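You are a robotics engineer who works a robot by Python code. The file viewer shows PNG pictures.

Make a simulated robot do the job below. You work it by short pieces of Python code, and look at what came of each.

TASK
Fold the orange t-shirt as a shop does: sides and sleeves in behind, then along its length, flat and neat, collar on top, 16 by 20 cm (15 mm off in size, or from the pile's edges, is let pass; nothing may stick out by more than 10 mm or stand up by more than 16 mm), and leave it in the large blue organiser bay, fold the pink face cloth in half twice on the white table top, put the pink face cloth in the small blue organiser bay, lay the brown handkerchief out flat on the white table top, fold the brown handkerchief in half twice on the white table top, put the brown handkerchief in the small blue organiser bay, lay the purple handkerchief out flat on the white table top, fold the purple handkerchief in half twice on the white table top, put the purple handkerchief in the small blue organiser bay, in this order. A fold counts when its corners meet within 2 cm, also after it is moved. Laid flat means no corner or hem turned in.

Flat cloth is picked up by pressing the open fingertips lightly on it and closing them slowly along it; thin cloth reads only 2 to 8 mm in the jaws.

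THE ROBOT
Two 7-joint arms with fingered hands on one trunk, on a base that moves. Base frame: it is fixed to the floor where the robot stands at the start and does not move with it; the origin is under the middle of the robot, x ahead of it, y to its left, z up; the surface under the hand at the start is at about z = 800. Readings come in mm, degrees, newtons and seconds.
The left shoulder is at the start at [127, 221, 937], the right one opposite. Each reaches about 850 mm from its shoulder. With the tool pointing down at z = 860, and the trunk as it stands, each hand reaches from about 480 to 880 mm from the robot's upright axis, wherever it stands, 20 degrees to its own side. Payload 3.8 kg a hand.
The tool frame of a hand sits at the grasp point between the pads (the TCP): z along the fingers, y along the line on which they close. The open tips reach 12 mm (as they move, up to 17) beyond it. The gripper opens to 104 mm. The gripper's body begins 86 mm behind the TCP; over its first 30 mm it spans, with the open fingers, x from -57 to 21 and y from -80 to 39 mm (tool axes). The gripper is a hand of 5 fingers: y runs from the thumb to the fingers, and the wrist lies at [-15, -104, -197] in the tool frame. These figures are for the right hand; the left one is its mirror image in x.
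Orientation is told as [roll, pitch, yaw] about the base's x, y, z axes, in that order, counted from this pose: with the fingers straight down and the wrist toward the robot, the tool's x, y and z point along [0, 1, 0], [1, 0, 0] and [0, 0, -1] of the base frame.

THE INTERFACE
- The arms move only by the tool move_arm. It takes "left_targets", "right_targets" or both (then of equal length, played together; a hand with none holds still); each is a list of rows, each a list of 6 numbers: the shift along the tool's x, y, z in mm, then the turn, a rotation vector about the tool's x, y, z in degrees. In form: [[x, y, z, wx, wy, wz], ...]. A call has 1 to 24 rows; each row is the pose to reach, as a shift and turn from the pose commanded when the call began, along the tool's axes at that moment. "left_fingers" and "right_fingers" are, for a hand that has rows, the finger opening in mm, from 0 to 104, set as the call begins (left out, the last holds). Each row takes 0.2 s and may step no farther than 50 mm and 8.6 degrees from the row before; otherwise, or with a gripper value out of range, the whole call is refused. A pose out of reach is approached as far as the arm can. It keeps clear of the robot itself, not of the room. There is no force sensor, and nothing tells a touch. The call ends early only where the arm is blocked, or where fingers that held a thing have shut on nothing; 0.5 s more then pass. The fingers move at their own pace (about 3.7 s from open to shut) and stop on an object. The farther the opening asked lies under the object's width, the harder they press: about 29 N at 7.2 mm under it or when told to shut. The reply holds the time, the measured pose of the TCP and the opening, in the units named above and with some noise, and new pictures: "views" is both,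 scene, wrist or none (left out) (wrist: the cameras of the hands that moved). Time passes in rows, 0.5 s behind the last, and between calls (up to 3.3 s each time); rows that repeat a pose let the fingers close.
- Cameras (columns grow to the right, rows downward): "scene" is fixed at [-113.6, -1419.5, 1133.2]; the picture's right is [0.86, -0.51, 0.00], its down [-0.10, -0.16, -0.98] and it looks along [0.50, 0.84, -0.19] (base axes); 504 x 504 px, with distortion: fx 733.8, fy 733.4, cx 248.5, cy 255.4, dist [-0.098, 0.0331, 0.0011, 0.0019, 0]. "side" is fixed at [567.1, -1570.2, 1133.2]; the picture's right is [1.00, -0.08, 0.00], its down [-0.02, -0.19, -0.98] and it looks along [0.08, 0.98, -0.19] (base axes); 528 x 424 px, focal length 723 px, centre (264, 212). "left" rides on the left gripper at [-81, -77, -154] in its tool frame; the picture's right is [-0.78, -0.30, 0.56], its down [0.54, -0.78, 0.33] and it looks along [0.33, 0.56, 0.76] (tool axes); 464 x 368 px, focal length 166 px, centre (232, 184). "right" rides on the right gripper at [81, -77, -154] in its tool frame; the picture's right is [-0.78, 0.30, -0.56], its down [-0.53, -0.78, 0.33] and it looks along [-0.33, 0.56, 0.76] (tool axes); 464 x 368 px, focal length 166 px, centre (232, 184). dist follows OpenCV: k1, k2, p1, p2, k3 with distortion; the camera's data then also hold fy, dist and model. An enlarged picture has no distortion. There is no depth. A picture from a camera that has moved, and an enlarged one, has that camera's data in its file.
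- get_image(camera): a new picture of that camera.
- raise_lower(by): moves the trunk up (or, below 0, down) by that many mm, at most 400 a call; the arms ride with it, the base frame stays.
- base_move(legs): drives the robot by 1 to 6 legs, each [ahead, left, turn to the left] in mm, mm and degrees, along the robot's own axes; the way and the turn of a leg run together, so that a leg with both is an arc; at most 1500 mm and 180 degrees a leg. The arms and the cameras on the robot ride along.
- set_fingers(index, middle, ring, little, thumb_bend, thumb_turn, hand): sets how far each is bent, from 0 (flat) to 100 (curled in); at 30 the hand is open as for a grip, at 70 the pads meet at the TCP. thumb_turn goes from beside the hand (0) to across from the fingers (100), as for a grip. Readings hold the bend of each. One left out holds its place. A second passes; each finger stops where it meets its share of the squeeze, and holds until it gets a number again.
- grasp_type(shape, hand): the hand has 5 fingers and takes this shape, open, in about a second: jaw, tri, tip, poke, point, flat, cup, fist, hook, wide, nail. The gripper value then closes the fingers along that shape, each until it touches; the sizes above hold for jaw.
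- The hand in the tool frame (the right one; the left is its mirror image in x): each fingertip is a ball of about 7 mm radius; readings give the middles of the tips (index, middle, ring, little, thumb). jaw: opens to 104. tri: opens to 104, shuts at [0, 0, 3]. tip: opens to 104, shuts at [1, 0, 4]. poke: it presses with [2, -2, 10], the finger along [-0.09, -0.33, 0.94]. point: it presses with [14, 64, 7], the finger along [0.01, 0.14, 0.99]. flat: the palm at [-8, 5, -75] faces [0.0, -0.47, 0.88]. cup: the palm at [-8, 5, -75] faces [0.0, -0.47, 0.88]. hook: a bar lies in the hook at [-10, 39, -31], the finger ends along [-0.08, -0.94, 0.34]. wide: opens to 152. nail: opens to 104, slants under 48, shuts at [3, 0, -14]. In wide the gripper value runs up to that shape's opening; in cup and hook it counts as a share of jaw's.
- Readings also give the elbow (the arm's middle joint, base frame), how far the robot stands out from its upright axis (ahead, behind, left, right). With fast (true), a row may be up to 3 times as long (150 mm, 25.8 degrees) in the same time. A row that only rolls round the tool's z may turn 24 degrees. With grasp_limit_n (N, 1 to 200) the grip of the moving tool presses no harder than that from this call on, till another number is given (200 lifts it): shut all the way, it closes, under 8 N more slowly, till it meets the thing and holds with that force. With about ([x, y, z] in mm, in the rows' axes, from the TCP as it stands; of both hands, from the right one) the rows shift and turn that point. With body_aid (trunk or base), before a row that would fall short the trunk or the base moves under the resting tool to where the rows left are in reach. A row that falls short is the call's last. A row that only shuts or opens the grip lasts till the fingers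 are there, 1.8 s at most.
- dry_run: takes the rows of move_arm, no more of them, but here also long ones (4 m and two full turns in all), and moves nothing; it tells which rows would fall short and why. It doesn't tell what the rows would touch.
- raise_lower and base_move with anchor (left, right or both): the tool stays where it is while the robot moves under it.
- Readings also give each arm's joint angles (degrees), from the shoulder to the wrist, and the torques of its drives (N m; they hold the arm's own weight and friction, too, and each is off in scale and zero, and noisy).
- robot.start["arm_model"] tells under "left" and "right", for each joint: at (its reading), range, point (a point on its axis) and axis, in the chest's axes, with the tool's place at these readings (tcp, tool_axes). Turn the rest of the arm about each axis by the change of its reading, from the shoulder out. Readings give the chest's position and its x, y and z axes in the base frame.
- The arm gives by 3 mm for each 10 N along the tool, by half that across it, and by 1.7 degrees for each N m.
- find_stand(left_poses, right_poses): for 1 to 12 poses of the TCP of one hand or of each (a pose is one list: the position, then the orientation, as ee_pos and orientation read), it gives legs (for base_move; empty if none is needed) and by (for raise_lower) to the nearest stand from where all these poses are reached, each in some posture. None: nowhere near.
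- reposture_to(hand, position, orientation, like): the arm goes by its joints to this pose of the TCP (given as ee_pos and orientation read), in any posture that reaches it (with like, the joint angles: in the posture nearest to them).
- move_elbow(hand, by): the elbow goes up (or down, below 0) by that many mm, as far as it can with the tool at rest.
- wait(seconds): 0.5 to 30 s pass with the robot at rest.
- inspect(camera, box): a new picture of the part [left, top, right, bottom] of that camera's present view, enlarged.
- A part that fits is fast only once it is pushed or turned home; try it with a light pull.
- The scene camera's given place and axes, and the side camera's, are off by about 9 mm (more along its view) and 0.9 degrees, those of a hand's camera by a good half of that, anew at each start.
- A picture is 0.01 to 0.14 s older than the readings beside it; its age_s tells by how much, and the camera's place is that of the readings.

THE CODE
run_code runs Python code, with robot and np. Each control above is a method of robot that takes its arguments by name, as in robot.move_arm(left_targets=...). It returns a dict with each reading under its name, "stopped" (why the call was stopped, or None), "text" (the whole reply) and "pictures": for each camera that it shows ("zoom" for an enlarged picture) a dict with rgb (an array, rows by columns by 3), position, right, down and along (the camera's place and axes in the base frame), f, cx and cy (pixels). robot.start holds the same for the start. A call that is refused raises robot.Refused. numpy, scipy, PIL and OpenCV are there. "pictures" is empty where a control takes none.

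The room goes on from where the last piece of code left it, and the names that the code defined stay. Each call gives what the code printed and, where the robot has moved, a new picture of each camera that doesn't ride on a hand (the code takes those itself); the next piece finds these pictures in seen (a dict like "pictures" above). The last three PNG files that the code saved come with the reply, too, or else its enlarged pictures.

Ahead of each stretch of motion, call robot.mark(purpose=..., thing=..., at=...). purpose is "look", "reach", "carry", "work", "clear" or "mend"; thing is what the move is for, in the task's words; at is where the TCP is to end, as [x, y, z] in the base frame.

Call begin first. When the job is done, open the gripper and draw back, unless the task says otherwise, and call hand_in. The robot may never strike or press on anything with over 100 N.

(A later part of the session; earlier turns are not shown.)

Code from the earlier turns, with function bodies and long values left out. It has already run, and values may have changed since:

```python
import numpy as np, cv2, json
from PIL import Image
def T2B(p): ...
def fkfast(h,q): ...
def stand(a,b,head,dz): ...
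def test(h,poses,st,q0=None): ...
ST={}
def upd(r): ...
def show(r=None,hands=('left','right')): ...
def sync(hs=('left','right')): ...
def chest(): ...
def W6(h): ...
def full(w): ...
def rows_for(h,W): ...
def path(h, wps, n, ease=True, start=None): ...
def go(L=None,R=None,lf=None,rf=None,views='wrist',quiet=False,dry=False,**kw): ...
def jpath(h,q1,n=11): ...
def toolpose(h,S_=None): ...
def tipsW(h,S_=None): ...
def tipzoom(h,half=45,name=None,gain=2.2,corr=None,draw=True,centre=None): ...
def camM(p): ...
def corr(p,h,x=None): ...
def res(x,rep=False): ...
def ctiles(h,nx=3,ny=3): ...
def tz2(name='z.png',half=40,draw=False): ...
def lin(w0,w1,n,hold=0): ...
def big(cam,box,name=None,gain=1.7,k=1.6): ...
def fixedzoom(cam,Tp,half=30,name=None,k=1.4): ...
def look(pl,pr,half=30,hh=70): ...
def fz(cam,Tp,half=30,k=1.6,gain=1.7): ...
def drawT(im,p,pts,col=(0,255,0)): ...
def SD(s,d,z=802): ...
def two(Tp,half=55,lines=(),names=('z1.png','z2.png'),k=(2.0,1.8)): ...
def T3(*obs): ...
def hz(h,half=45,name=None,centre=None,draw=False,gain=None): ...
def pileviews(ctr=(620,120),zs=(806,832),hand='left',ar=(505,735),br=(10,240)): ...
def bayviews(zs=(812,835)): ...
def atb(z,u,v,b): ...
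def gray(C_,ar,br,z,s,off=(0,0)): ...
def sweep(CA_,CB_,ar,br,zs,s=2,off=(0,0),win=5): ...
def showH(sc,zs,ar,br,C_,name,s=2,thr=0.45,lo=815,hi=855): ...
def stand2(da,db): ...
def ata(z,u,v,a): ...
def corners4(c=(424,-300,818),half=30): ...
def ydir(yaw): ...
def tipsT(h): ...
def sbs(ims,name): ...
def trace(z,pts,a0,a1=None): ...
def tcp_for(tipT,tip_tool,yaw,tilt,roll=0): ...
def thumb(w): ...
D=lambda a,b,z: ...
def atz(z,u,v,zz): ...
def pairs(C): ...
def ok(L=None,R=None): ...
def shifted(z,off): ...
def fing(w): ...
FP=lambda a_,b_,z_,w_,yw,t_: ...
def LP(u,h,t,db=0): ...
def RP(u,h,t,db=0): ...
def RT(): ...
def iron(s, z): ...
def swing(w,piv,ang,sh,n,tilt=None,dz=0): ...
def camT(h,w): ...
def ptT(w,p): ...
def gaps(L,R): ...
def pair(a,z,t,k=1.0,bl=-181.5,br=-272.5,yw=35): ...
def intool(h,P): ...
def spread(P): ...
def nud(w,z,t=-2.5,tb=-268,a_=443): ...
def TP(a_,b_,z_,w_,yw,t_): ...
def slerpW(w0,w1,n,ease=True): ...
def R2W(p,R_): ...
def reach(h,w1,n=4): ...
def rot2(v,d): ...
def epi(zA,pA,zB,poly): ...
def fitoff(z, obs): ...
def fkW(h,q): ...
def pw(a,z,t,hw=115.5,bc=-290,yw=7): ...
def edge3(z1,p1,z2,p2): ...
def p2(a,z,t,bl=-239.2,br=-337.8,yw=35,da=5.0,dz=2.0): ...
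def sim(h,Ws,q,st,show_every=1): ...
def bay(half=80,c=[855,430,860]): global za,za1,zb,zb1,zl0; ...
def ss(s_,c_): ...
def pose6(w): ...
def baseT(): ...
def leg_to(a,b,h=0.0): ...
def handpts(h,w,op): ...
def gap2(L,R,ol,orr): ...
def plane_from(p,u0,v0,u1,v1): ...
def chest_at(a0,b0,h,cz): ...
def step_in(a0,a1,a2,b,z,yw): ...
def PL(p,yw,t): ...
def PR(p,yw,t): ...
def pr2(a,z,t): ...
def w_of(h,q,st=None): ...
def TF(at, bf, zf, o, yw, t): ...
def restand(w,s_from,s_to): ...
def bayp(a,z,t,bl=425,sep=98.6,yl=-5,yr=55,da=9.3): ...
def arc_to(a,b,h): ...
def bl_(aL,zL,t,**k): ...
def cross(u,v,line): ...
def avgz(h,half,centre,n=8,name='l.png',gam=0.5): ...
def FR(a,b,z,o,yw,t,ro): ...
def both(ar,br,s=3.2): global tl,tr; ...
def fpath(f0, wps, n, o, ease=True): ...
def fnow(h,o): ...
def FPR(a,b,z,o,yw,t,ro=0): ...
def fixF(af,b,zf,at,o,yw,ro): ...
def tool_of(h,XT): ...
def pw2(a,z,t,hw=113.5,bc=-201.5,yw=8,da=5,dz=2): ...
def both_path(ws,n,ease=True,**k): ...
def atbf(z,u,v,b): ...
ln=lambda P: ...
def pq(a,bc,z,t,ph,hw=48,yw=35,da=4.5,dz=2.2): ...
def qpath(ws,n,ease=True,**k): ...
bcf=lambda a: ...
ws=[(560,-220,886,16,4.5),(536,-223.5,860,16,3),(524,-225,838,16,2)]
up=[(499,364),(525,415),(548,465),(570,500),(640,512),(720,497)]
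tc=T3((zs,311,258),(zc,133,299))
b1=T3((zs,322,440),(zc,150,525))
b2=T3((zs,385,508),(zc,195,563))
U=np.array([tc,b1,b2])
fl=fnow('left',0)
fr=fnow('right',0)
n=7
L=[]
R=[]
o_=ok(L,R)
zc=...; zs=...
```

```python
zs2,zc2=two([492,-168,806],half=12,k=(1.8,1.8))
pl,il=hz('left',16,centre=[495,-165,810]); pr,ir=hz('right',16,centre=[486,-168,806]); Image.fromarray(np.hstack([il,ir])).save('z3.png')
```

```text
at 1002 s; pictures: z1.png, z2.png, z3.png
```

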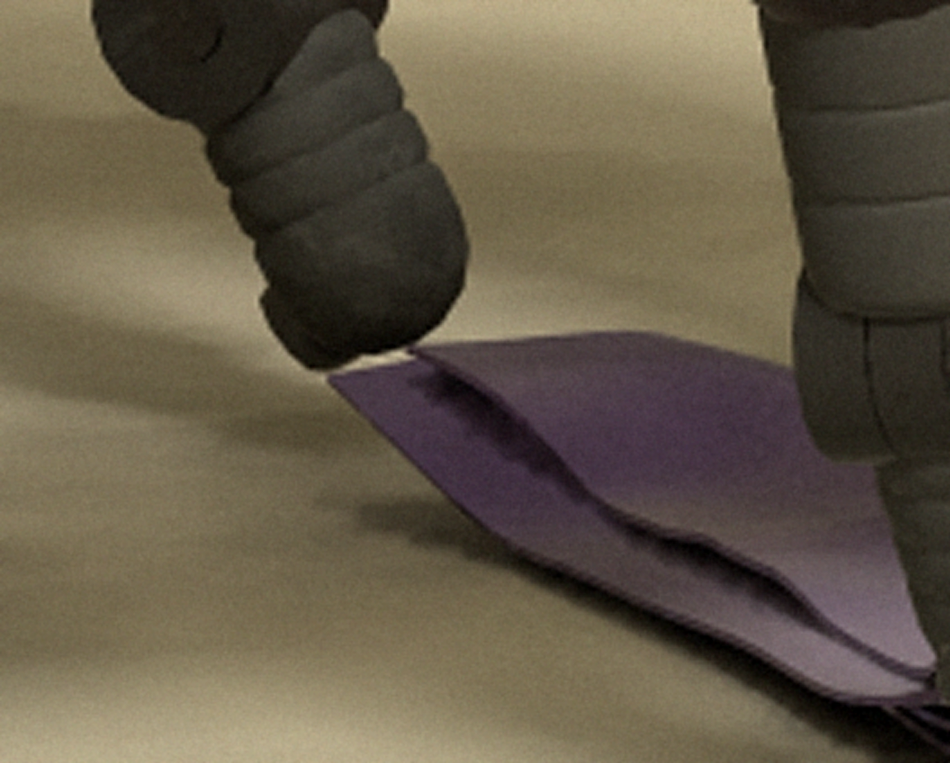

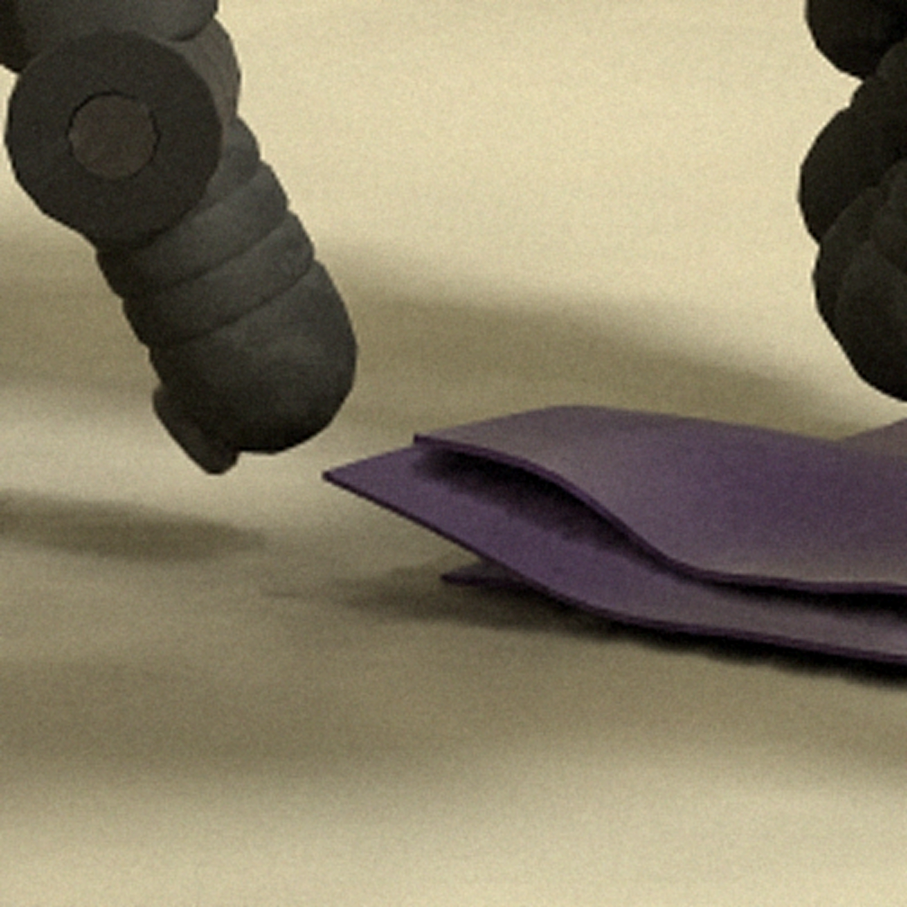

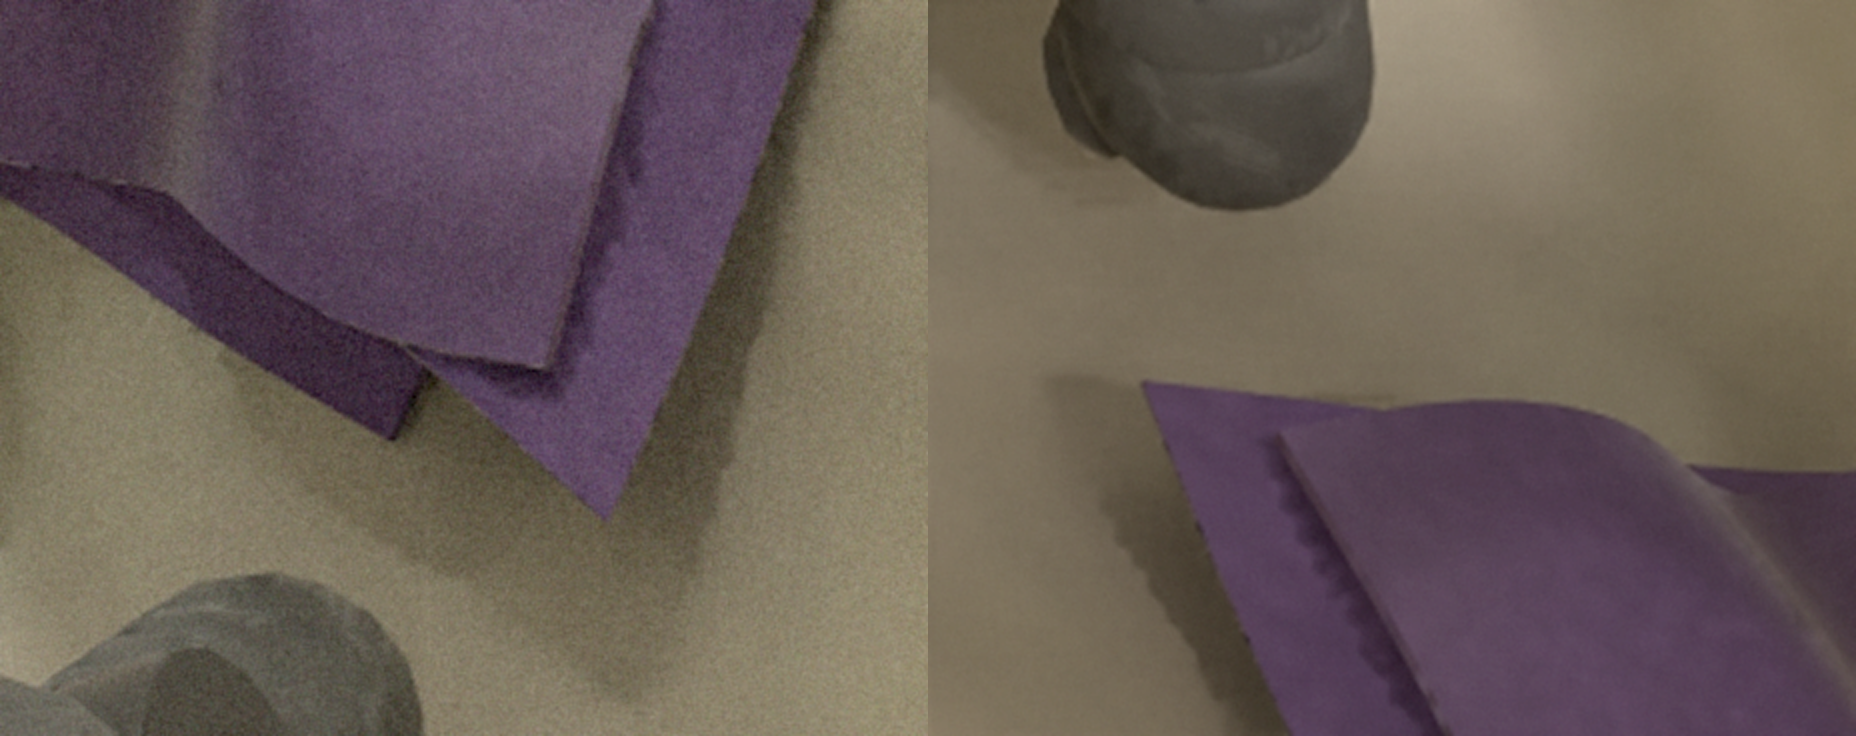

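```python
c3=T3((zs2,328,379),(zc2,323,475)); c4=T3((zs2,409,349),(zc2,415,436))
print('c2 (lower inner)',atz(zc2,441,578,799.5))
print('left cam: c3',atz(pl,607/2,520/2,c3[2]+5),'c4',atz(pl,548/2,368/2,c4[2]+5),'c1',atz(pl,392/2,439/2,805))
q_=shifted(pr,-np.array([10,2.5,4.4])); T3((pl,607/2,520/2),(q_,(1143-928)/2,381/2)); T3((pl,548/2,368/2),(q_,(1280-928)/2,434/2))
```

```text
[ 479.9 -165.1  807.4] [array([-0.8, -3.3]), array([1.6, 2.5])]
[ 484.8 -170.3  810.3] [array([-0.8, -4.2]), array([1.7, 3.5])]
c2 (lower inner) [ 485.6 -172.1  799.5]
left cam: c3 [ 484.  -164.2  812.4] c4 [ 488.4 -169.2  815.3] c1 [ 501.1 -162.1  805. ]
[ 483.4 -164.2  813. ] [array([2.4, 1.2]), array([ 2.2, -0.6])]
[ 488.2 -169.3  815.4] [array([1.2, 0.6]), array([ 1.1, -0.3])]
at 1002 s; pictures: none, as the robot has not moved
```

```python
L0=W6('left'); R0_=W6('right')
L=path('left',[L0+np.array([0,1,14,0,-2,0]),[535,-172,858,-36,-2,0]],7)
R=path('right',[R0_+np.array([0,-2,16,0,0,0]),[455,-345,880,32,14,0]],7)
o_=ok(L,R); print(o_[0],gap2(L,R,36,36))
robot.mark(purpose='clear',thing='purple handkerchief',at=T2B(R[-1][:3]).tolist())
if o_[0]:
    go(L,R)
    zs,zc=two([555,-225,812],half=34)
    both((460,680),(-330,-110),3.0)
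```

```text
True [51, 57, 67, 84, 105, 125, 139]
t 1004.3 base [-13.7, -222.4, 19.2] chest [11.0, -211.5, 1106.0] 11.4
left T [ 534.8 -172.5  858.5] rpyT [ -0.2   2.1 -35.9] w 36.8 q [116, 26, -117, 84, 92, -39, 24] elb [ 246.  125. 1153.]
right T [ 455.  -345.2  880. ] rpyT [  0.2 -13.8  32. ] w 35.0 q [123, 64, -123, 121, 55, -30, 46] elb [ 129. -676. 1138.]
    left meas-cmd [-0.2 -0.5  0.5] tips [[-6.2, 25.5, 3.7], [11.3, 25.5, 3.8], [27.8, 25.0, -0.4], [0.1, -26.8, 3.1]] tq [11.61, -0.06, 9.54, -1.87, -0.31, 0.52, 0.01]
    right meas-cmd [-0.  -0.2  0. ] tips [[6.8, 25.7, 4.8], [-11.5, 25.0, 3.5], [-28.1, 26.4, 0.5], [-0.8, -25.4, 3.3]] tq [9.63, 0.06, 10.04, -0.34, -0.35, 0.8, 0.04]
at 1004 s; pictures: scene, side, z1.png, z2.png, o.png
```

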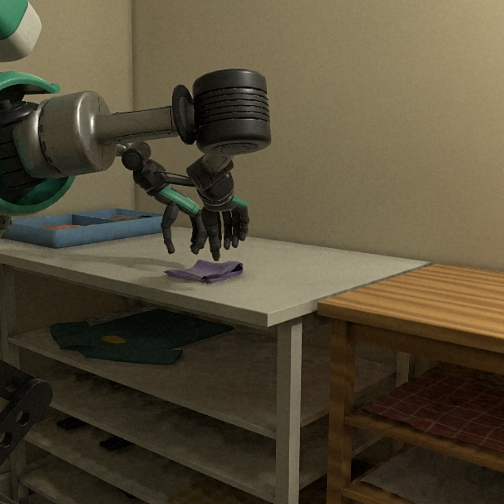

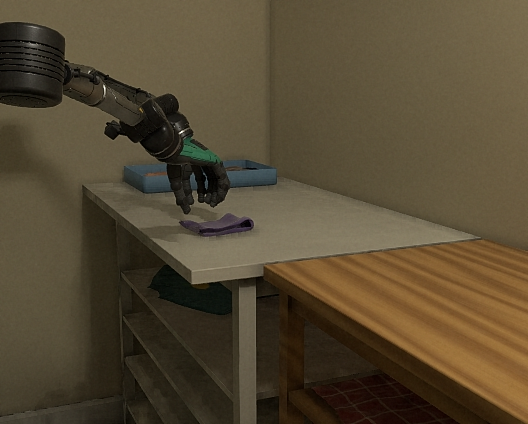

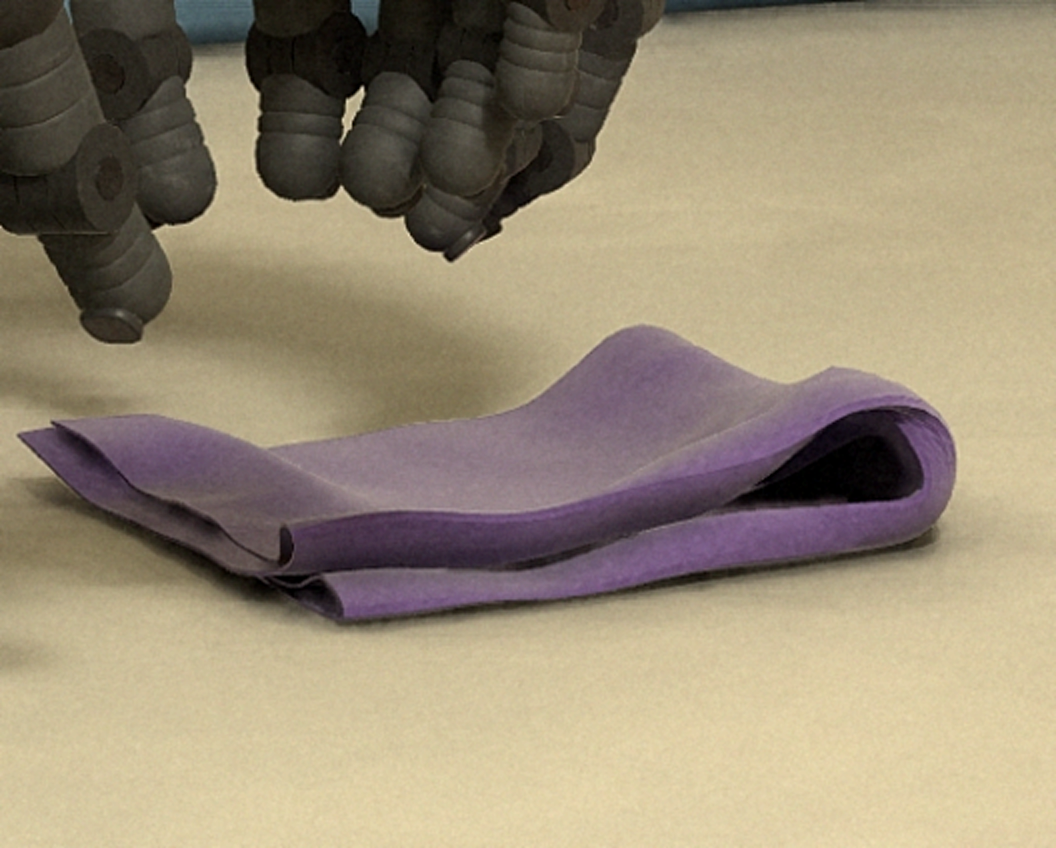

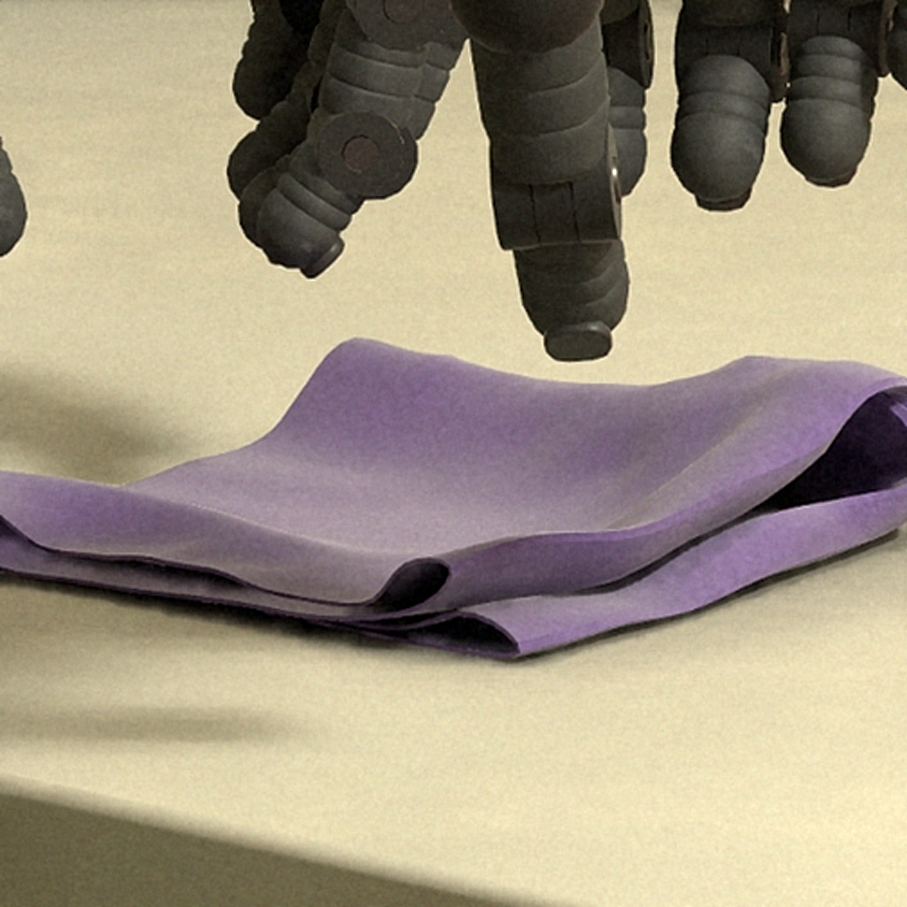

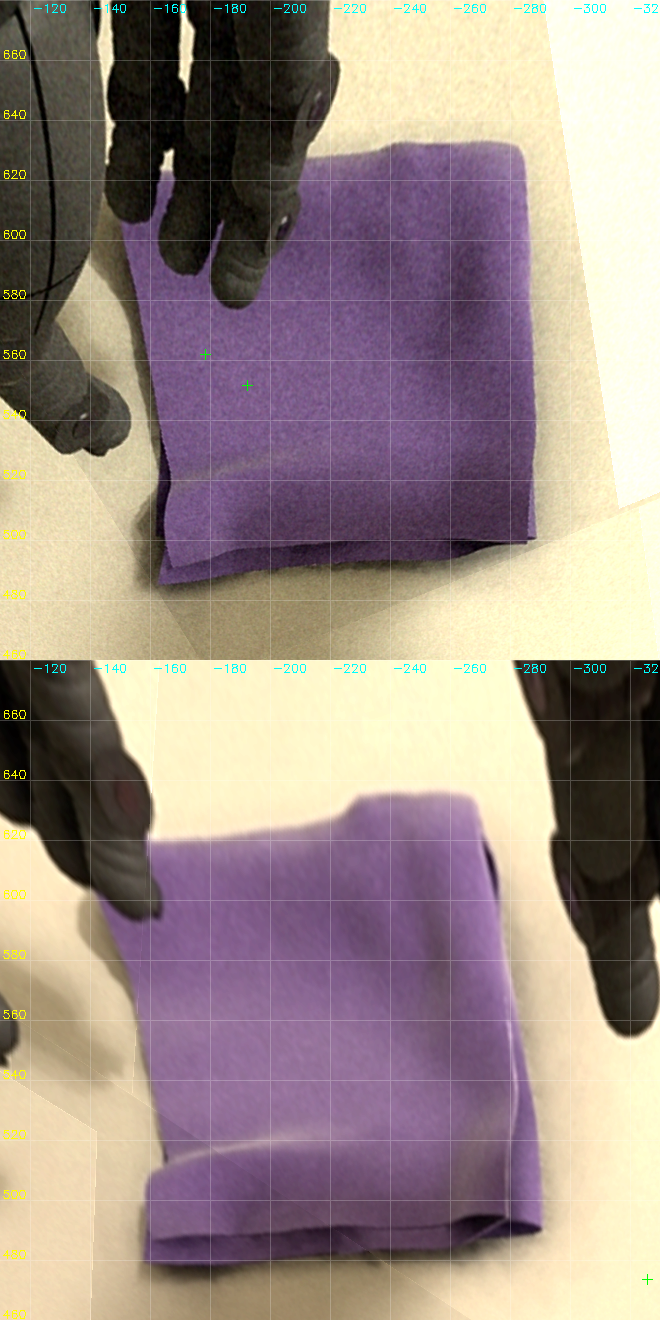

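```python
print('top right');T3((zs,290,545),(zc,447,578)); print('low right'); T3((zs,343,610),(zc,520,648))
print('crest left');T3((zs,640,324),(zc,357,338)); print('crest kink'); T3((zs,832,367),(zc,748,356)); print('crest mid',atbf(zs,780,384,-215),atbf(zs,720,362,-190),atbf(zs,680,340,-168))
print('left edge',atbf(zs,510,410,-155),atbf(zs,560,375,-152),atbf(zs,400,425,-160),atbf(zs,290,445,-163))
print(np.round(tipsT('left'),1)); print('idx seen',T3((zs,445,215),(zc,297,228)))
```

```text
top right
[ 490.6 -283.6  810.5] [array([-0.3, -2.8]), array([0.9, 2.6])]
low right
[ 496.2 -293.7  800.6] [array([-0.4,  0.1]), array([ 0.7, -0.5])]
crest left
[ 602.1 -155.   815.7] [array([-0.4, -0.6]), array([0.7, 0.3])]
crest kink
[ 604.3 -243.2  823.6] [array([-0.4, -1.5]), array([0.8, 1.2])]
crest mid [ 605.73555056 -215.          815.07719372] [ 604.10864041 -190.          814.65556823] [ 604.92466078 -168.          814.68175258]
left edge [ 576.50366601 -155.          801.63162274] [ 587.4409209  -152.          806.69547027] [ 553.4632751  -160.          801.75266591] [ 531.42674823 -163.          800.5332785 ]
[[ 551.7 -192.4  853.9]
 [ 561.9 -178.2  853.7]
 [ 571.3 -164.6  857.9]
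 [ 581.2 -154.2  870. ]
 [ 513.  -156.7  856.4]]
[ 551.8 -190.9  845.9] [array([-0.4, -1.2]), array([0.8, 1. ])]
idx seen [ 551.77155286 -190.92278025  845.91440018]
at 1004 s; pictures: none, as the robot has not moved
```

```python
fl=fnow('left',36); print(fl)
L=fpath(fl,[[590,-195,846,-24,-4,0],[596,-196,823,-22,-4,0]],6,36)+fpath([596,-196,823,-22,-4,0],[[607,-196,823,-22,-4,0]],4,36)
o_=ok(L,None); print(o_[0],gap2(L,[W6('right')]*10,36,36))
robot.mark(purpose='work',thing='purple handkerchief',at=T2B(L[-1][:3]).tolist())
if o_[0]:
    go(L,None)
    zs,zc=two([545,-225,812],half=36)
    both((460,680),(-330,-110),3.0)
```

```text
[ 555.66613385 -187.01482513  853.10551963  -36.           -2.
    0.        ]
True [129, 118, 108, 103, 100, 94, 94, 95, 95, 95]
t 1007.3 base [-13.7, -222.4, 19.2] chest [11.2, -211.4, 1105.6] 11.4
left T [ 583.4 -186.4  828.6] rpyT [  0.3   4.1 -22.1] w 36.8 q [111, 14, -119, 66, 91, -42, 35] elb [ 267.   65. 1132.]
    left meas-cmd [-0.1  0.1 -0.2] tips [[-6.2, 25.5, 3.7], [11.3, 25.5, 3.8], [27.8, 25.0, -0.4], [0.1, -26.8, 3.1]] tq [12.58, 0.58, 7.89, -2.12, -0.44, 0.49, 0.03]
at 1007 s; pictures: scene, side, z1.png, z2.png, o.png
```

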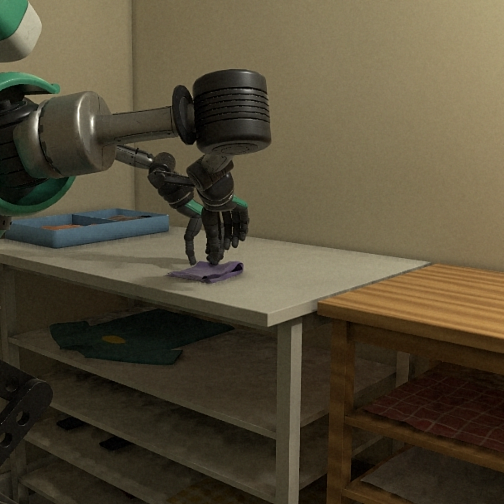

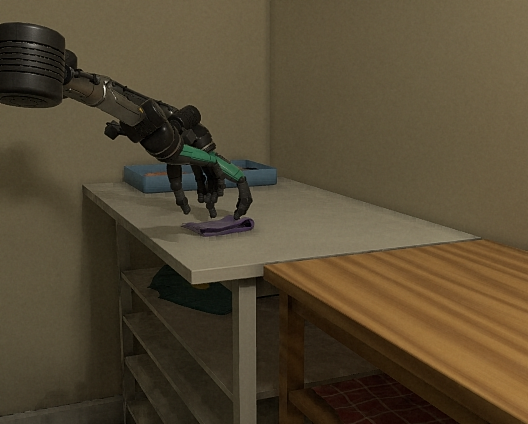

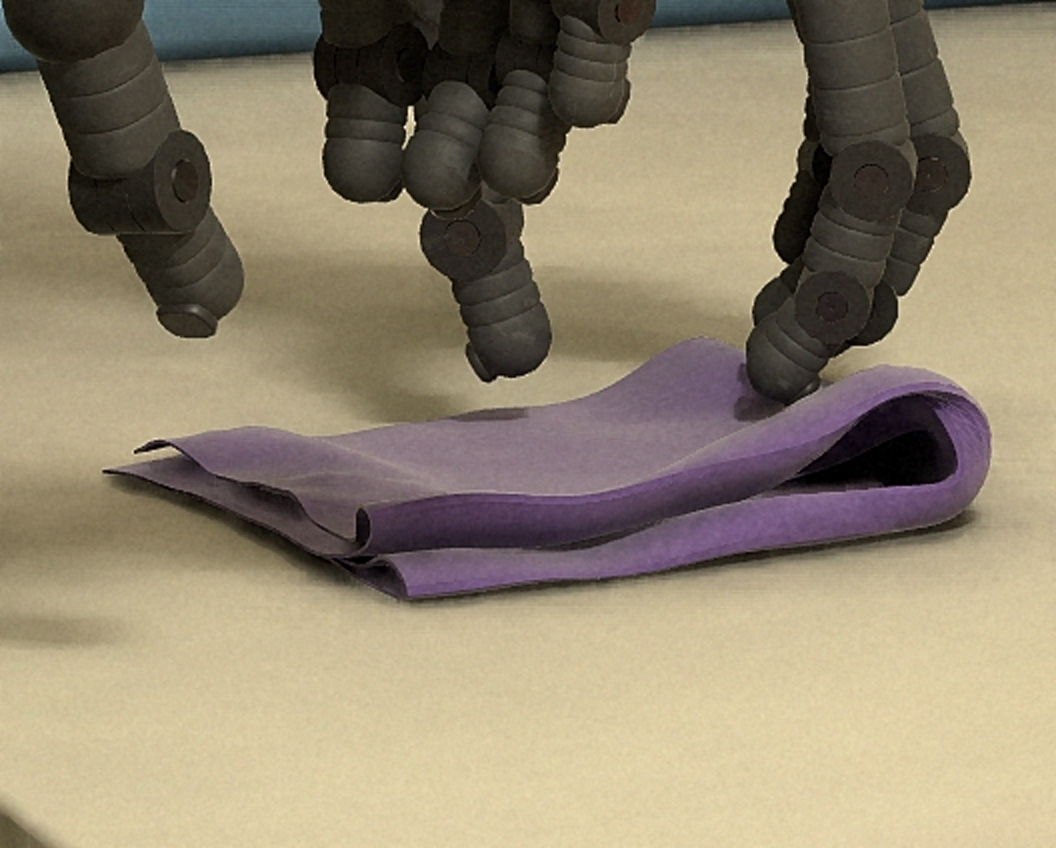

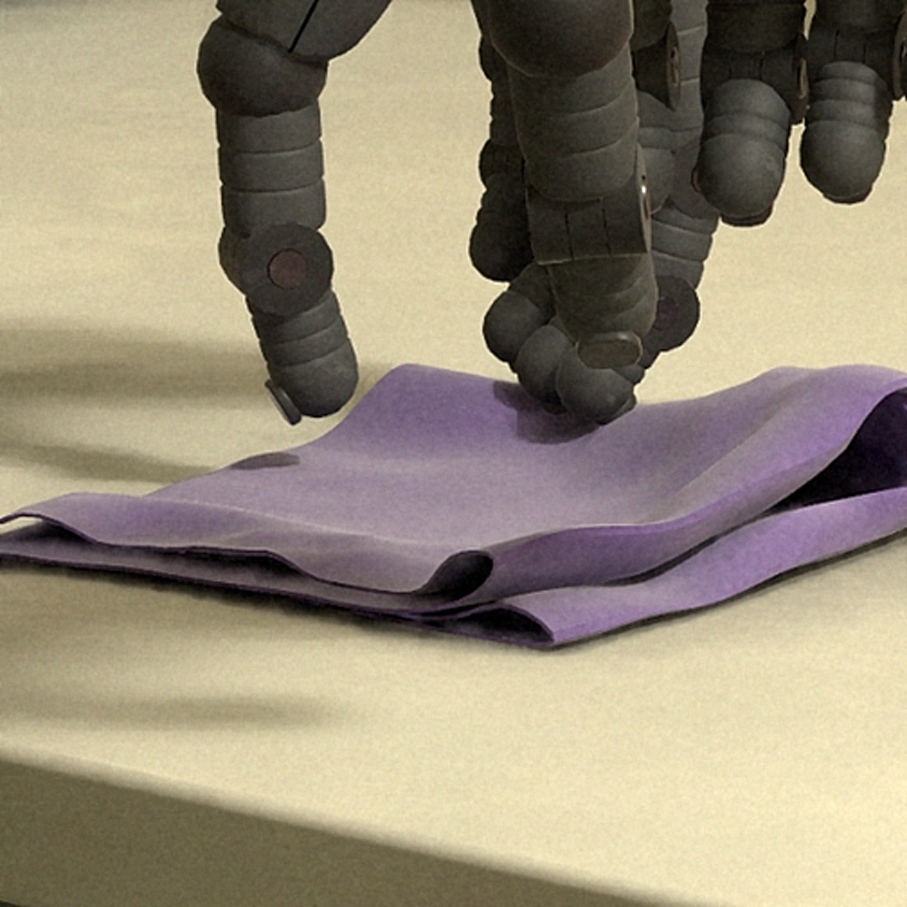

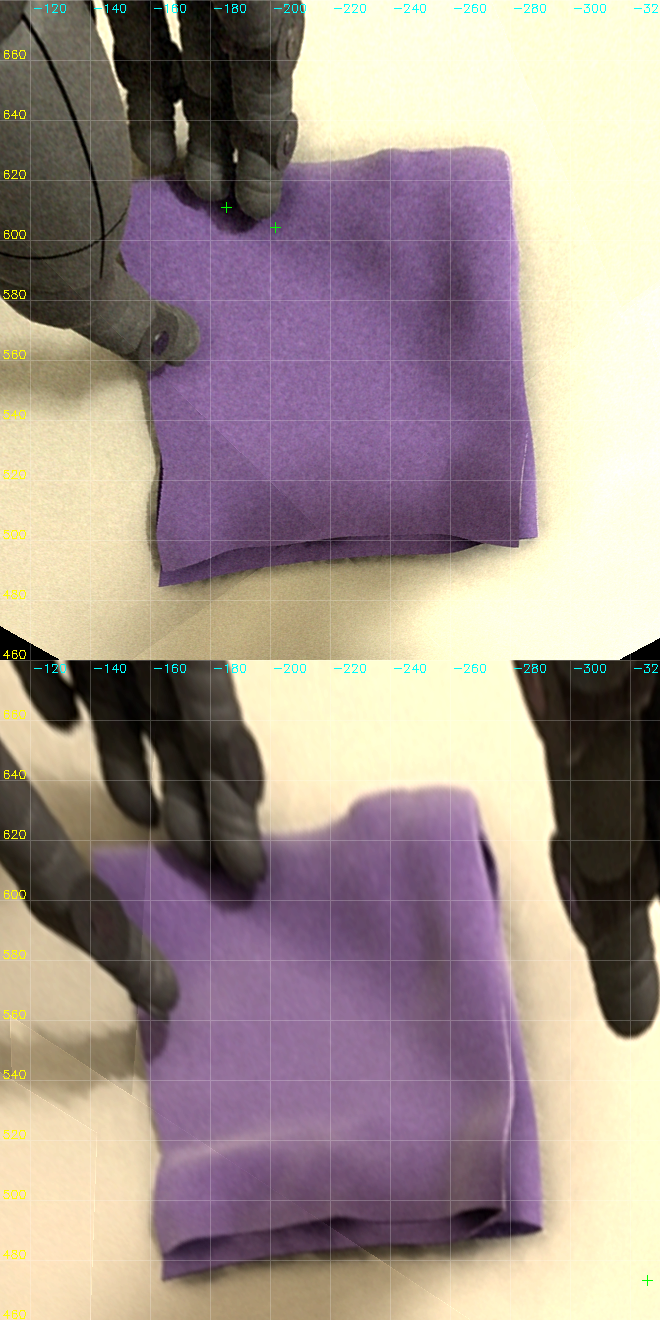

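```python
print(np.round(tipsT('left'),1)); print('ball',atbf(zs,783,362,-200),'nail',atbf(zs,795,403,-200),'thumb',T3((zs,513,342),(zc,321,379)))
print('c3',atbf(zs,103,471,-164),'c4',atbf(zs,135,451,-165),'flat',atbf(zs,560,450,-215))
zs2,zc2=two([492,-168,803],half=12,k=(1.8,1.8))
```

```text
[[ 604.4 -201.6  823.1]
 [ 611.  -185.4  823. ]
 [ 617.  -170.   827.4]
 [ 624.5 -157.8  839.5]
 [ 558.5 -176.1  827.4]]
[ 557.7 -179.   819. ] [array([-0.3, -1.2]), array([0.7, 1. ])]
ball [ 604.40673706 -200.          814.82963759] nail [ 606.77185959 -200.          806.68231689] thumb [ 557.68772496 -179.02706734  818.96119633]
c3 [ 480.86765342 -164.          797.61644325] c4 [ 486.91778234 -165.          801.12671642] flat [ 553.75285981 -215.          805.09094511]
at 1007 s; pictures: z1.png, z2.png
```

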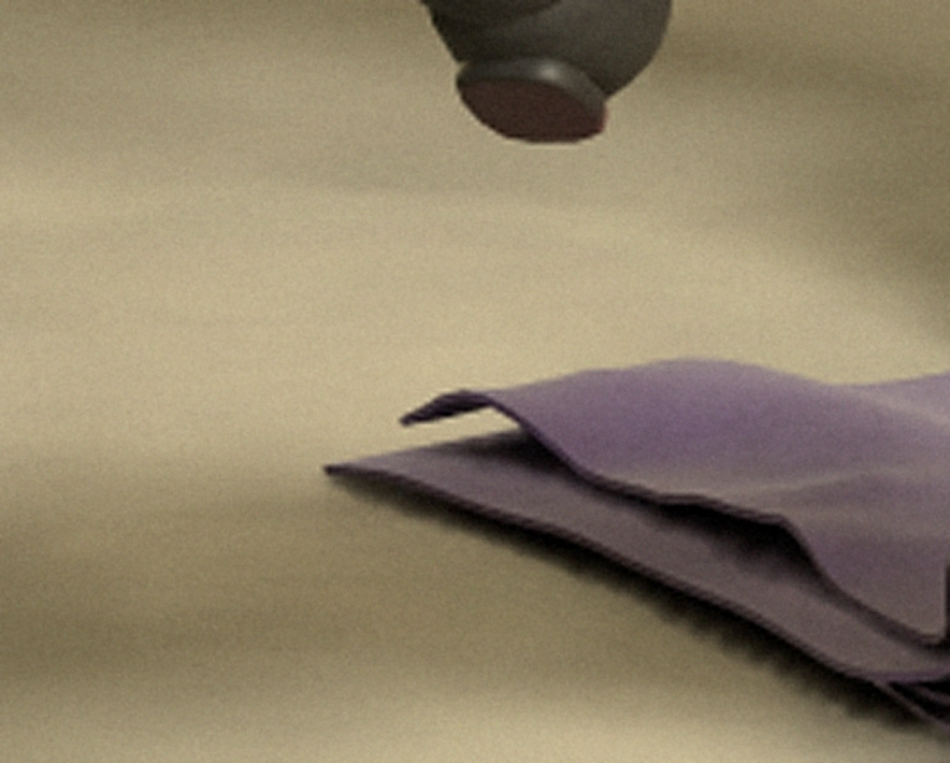

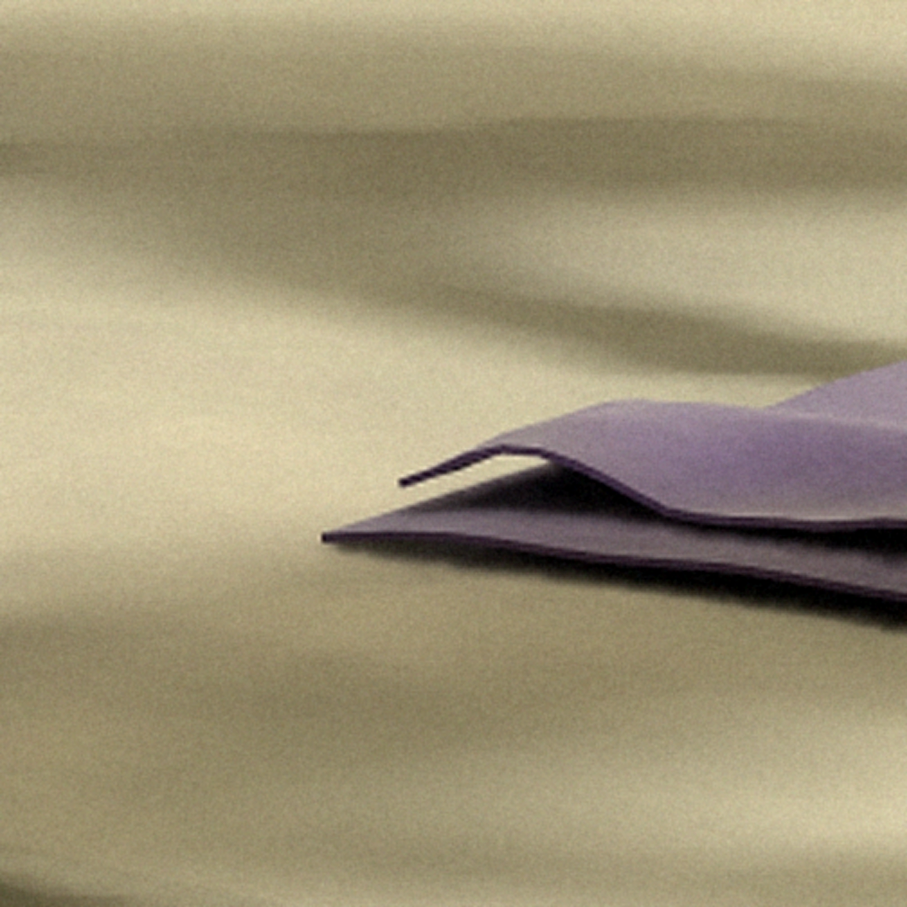

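```python
fl=fnow('left',36); n=13
os_=[min(100,36+5.6*(i+1)) for i in range(n)]
L=fpath(fl,[[604,-193,838,-20,-4,0.5],[594,-180,836,-13,-4,2],[593,-178,819.5,-12,-4,2]],n,os_,ease=False)+fpath([593,-178,819.5,-12,-4,2],[[606,-178,819.5,-12,-4,2]],5,100)
o_=ok(L,None); print(o_[0],gap2(L,[W6('right')]*len(L),100,36)); print([np.round(ptT(w,fing(o)))[2] for w,o in zip(L,os_)])
robot.mark(purpose='mend',thing='purple handkerchief',at=T2B(L[-1][:3]).tolist())
if o_[0]:
    go(L,None,100)
    zs,zc=two([545,-225,812],half=36)
    both((460,680),(-330,-110),3.0)
```

```text
True [98, 101, 100, 100, 98, 97, 96, 95, 94, 94, 94, 94, 95, 95, 94, 94, 93, 93]
[np.float64(829.0), np.float64(834.0), np.float64(837.0), np.float64(838.0), np.float64(838.0), np.float64(838.0), np.float64(837.0), np.float64(837.0), np.float64(836.0), np.float64(836.0), np.float64(832.0), np.float64(826.0), np.float64(820.0)]
t 1011.3 base [-13.7, -222.4, 19.2] chest [11.0, -211.4, 1106.2] 11.4
left T [ 550.4 -166.1  827.3] rpyT [  2.1   4.1 -12.2] w 95.4 q [116, 18, -122, 80, 78, -46, 58] elb [ 259.   87. 1154.]
    left meas-cmd [ 0.5  0.1 -0.2] tips [[-5.4, 57.2, 2.6], [10.6, 56.7, 3.1], [27.6, 57.0, 0.1], [0.3, -57.2, 1.6]] tq [11.42, 0.01, 8.63, -2.45, -0.62, 0.31, 0.0]
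at 1011 s; pictures: scene, side, z1.png, z2.png, o.png
```

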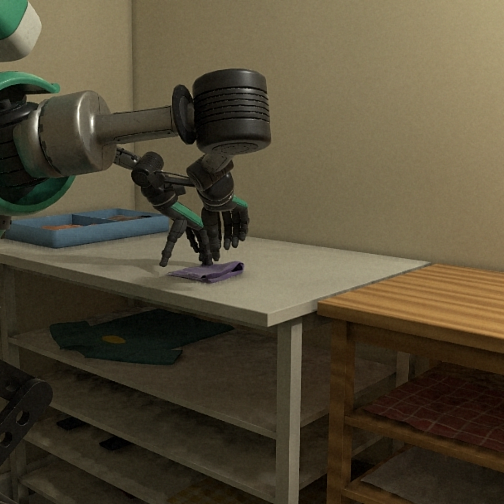

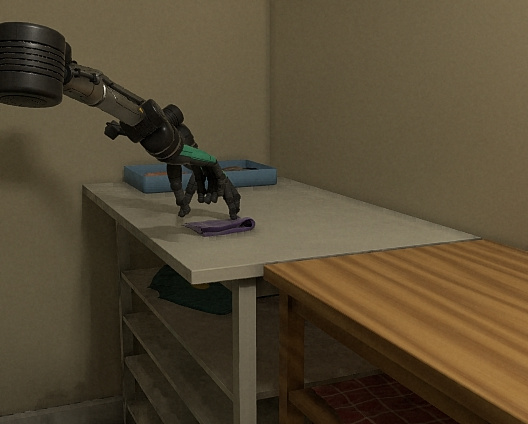

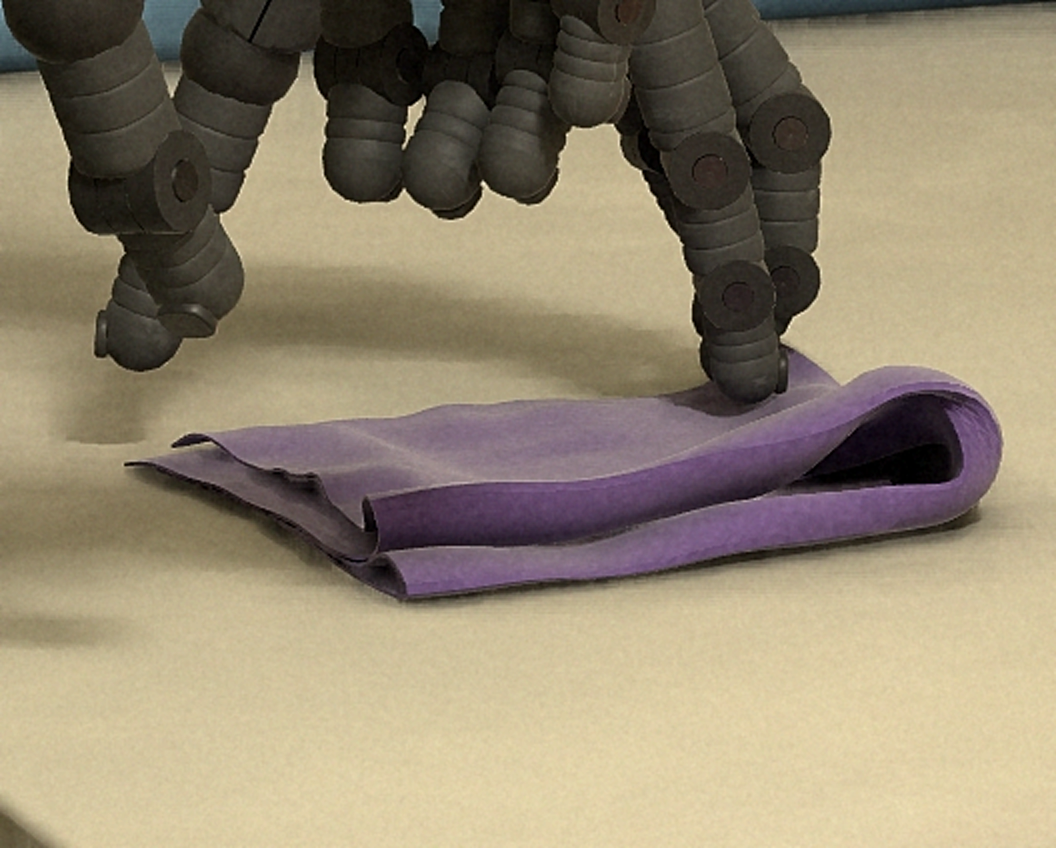

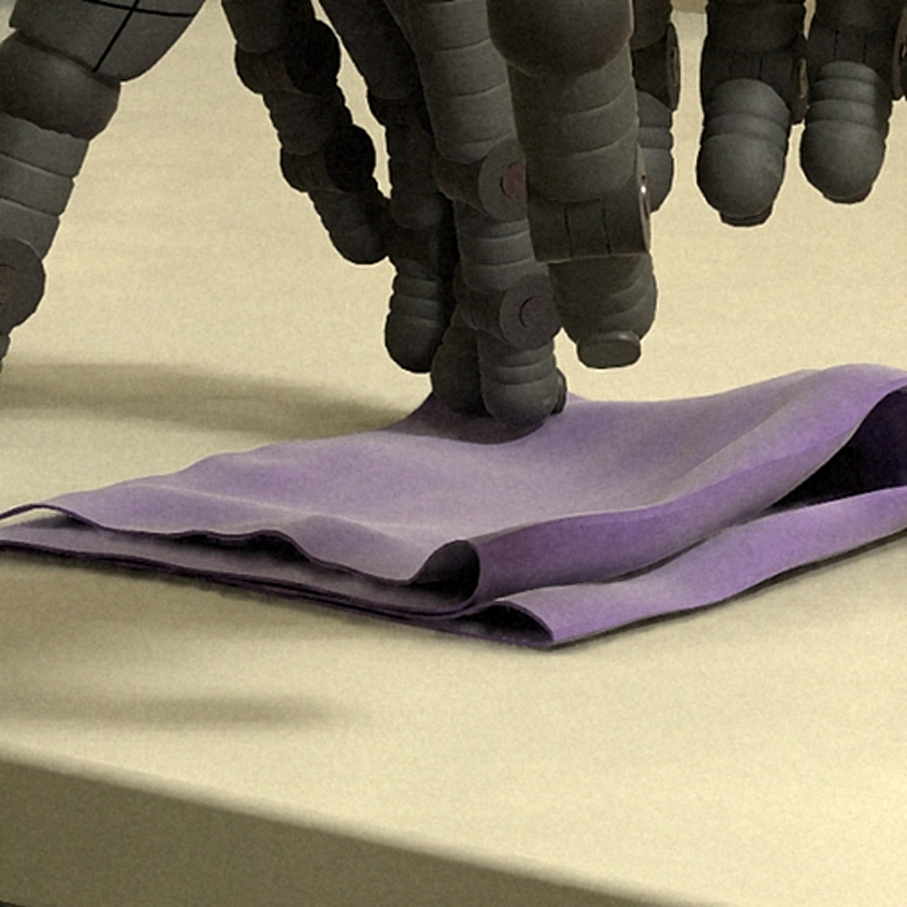

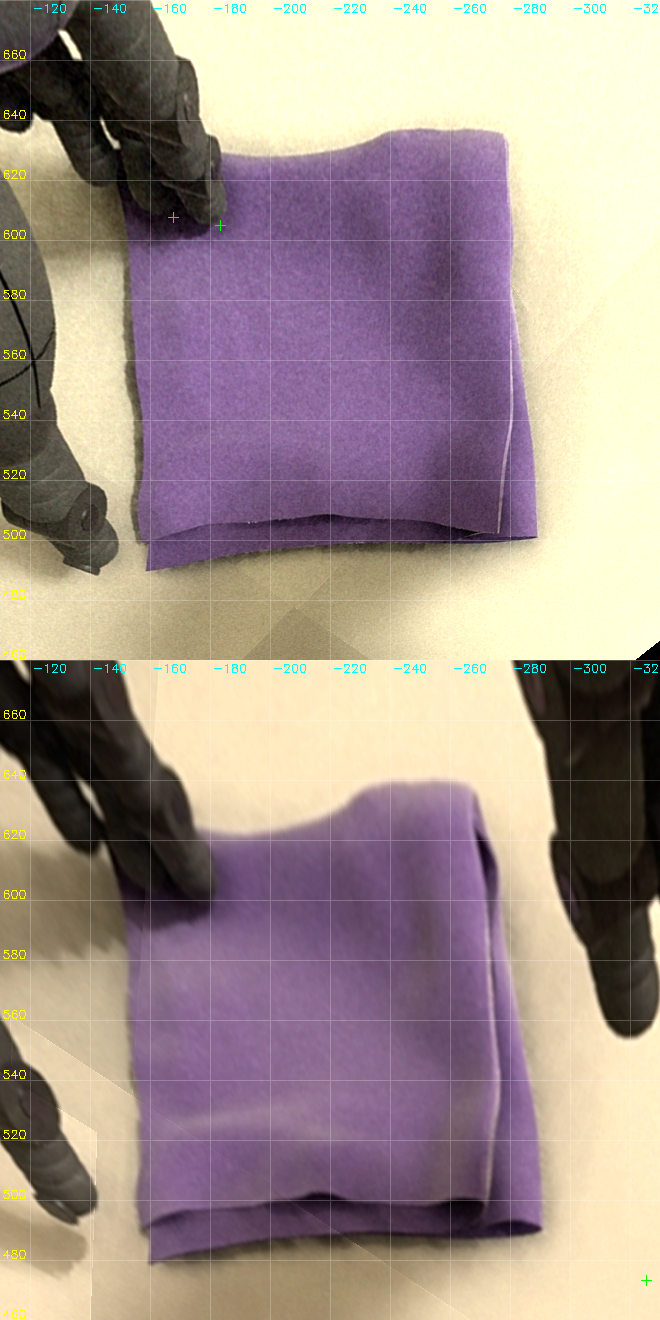

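```python
w=W6('left')
def TPq(a,b,z,o,yw,t):
    w_=TP(a,b,z,o,yw,t); w_[2]=z; return w_
Lp=TPq(526,-178,816.6,84,-60,1.1); print(Lp,ptT(Lp,fing(84)))
L=path('left',[w+np.array([0,0,16,0,0,0]),[552,-200,858,-40,-1,1],Lp+np.array([0,0,30,0,0,0])],10)
R=path('right',[[440,-385,885,30,16,0]],10)
o_=ok(L,R); print(o_[0],gap2(L,R,90,36))
Dg=swing(Lp,(500,-225),-3,(-124,8),12,dz=0); print(gap2(Dg,[R[-1]]*12,84,36))
q=sim('left',list(L)+[Lp]+Dg,np.array(ST['left_joint angles'],float),stand2(0,0),3)
```

```text
[ 550.55393705 -221.12866649  816.6         -60.            1.1
    0.        ] [ 575.43775238 -264.22869893  813.55485004]
True [98, 102, 108, 117, 130, 142, 147, 144, 142, 140]
[138, 133, 127, 119, 112, 106, 101, 97, 96, 96, 96, 97]
[ 550. -166.  843.  -12.   -4.    2.] err 0 0 [ 117.   19. -121.   81.   79.  -47.   58.] elb [ 256.   90. 1161.] wr [ 463. -139. 1047.]
[ 551. -181.  855.  -24.   -3.    2.] err 0 0 [ 116.   20. -119.   80.   84.  -43.   42.] elb [ 255.   97. 1158.] wr [ 468. -134. 1058.]
[ 552. -207.  857.  -47.   -0.    1.] err 0 0 [ 109.   21. -110.   74.   99.  -39.    4.] elb [ 259.  100. 1127.] wr [ 490. -123. 1054.]
[ 551. -221.  847.  -60.    1.   -0.] err 0 0 [ 102.   20. -102.   67.  109.  -43.  -21.] elb [ 263.   91. 1098.] wr [ 509. -120. 1042.]
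[ 536. -221.  817.  -60.    1.    0.] err 0 0 [ 101.   21. -104.   70.  106.  -39.  -19.] elb [ 261.   99. 1088.] wr [ 496. -119. 1012.]
[ 502. -219.  817.  -61.    1.    0.] err 0 0 [ 103.   26. -107.   81.  102.  -36.  -12.] elb [ 253.  121. 1100.] wr [ 463. -117. 1012.]
[ 463. -217.  817.  -62.    1.    0.] err 0 0 [ 107.   30. -111.   92.   96.  -34.   -3.] elb [ 245.  141. 1113.] wr [ 426. -115. 1012.]
[ 433. -216.  817.  -63.    1.    0.] err 0 0 [ 109.   33. -113.  100.   91.  -32.    3.] elb [ 238.  154. 1121.] wr [ 397. -113. 1012.]
[ 427. -216.  817.  -63.    1.    0.] err 0 0 [ 109.   33. -114.  101.   90.  -32.    5.] elb [ 237.  156. 1123.] wr [ 391. -113. 1012.]
at 1011 s; pictures: scene, side
```

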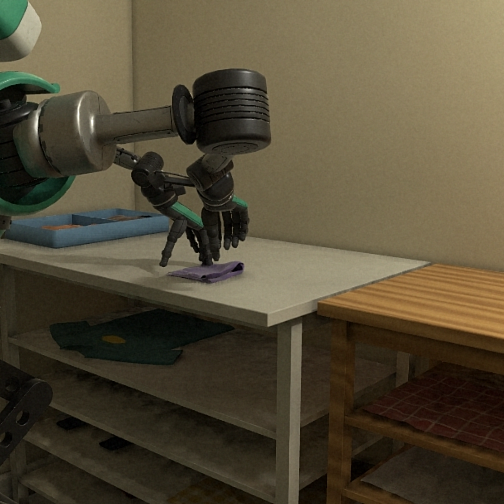

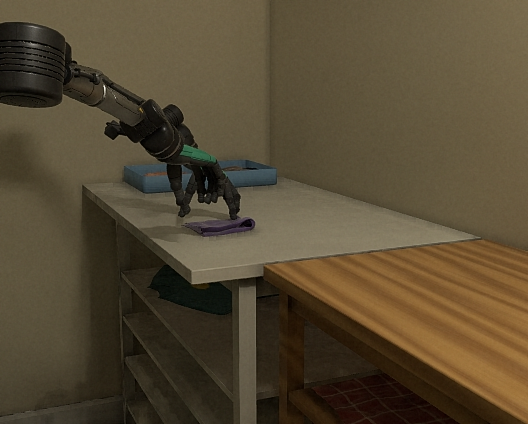

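```python
Lp=TPq(526,-174,816.6,78,-78,1.1); print(Lp,ptT(Lp,fing(78)))
L=path('left',[w+np.array([0,0,18,0,0,0]),[546,-198,860,-46,-1,1],Lp+np.array([0,0,32,0,0,0])],12)
R=path('right',[[440,-385,885,30,16,0]],12)
o_=ok(L,R); print(o_[0],gap2(L,R,90,36))
robot.mark(purpose='reach',thing='purple handkerchief',at=T2B(Lp[:3]).tolist())
if o_[0]:
    go(L,R,78,46)
    zs,zc=two([545,-225,812],half=36)
    both((460,680),(-330,-110),3.0)
```

```text
[ 535.40107081 -219.67148111  816.6         -78.            1.1
    0.        ] [ 545.12472293 -265.41766761  813.49725771]
True [98, 101, 107, 116, 129, 145, 141, 134, 127, 120, 116, 113]
Traceback (most recent call last):
  File "code599", line 7, in <module>
    go(L,R,78,46)
    ~~^^^^^^^^^^^
  File "code13", line 41, in go
    r=robot.move_arm(**a,**kw); upd(r)
Refused: row 5 steps farther than a row can; nothing moved
at 1011 s; pictures: scene, side
```

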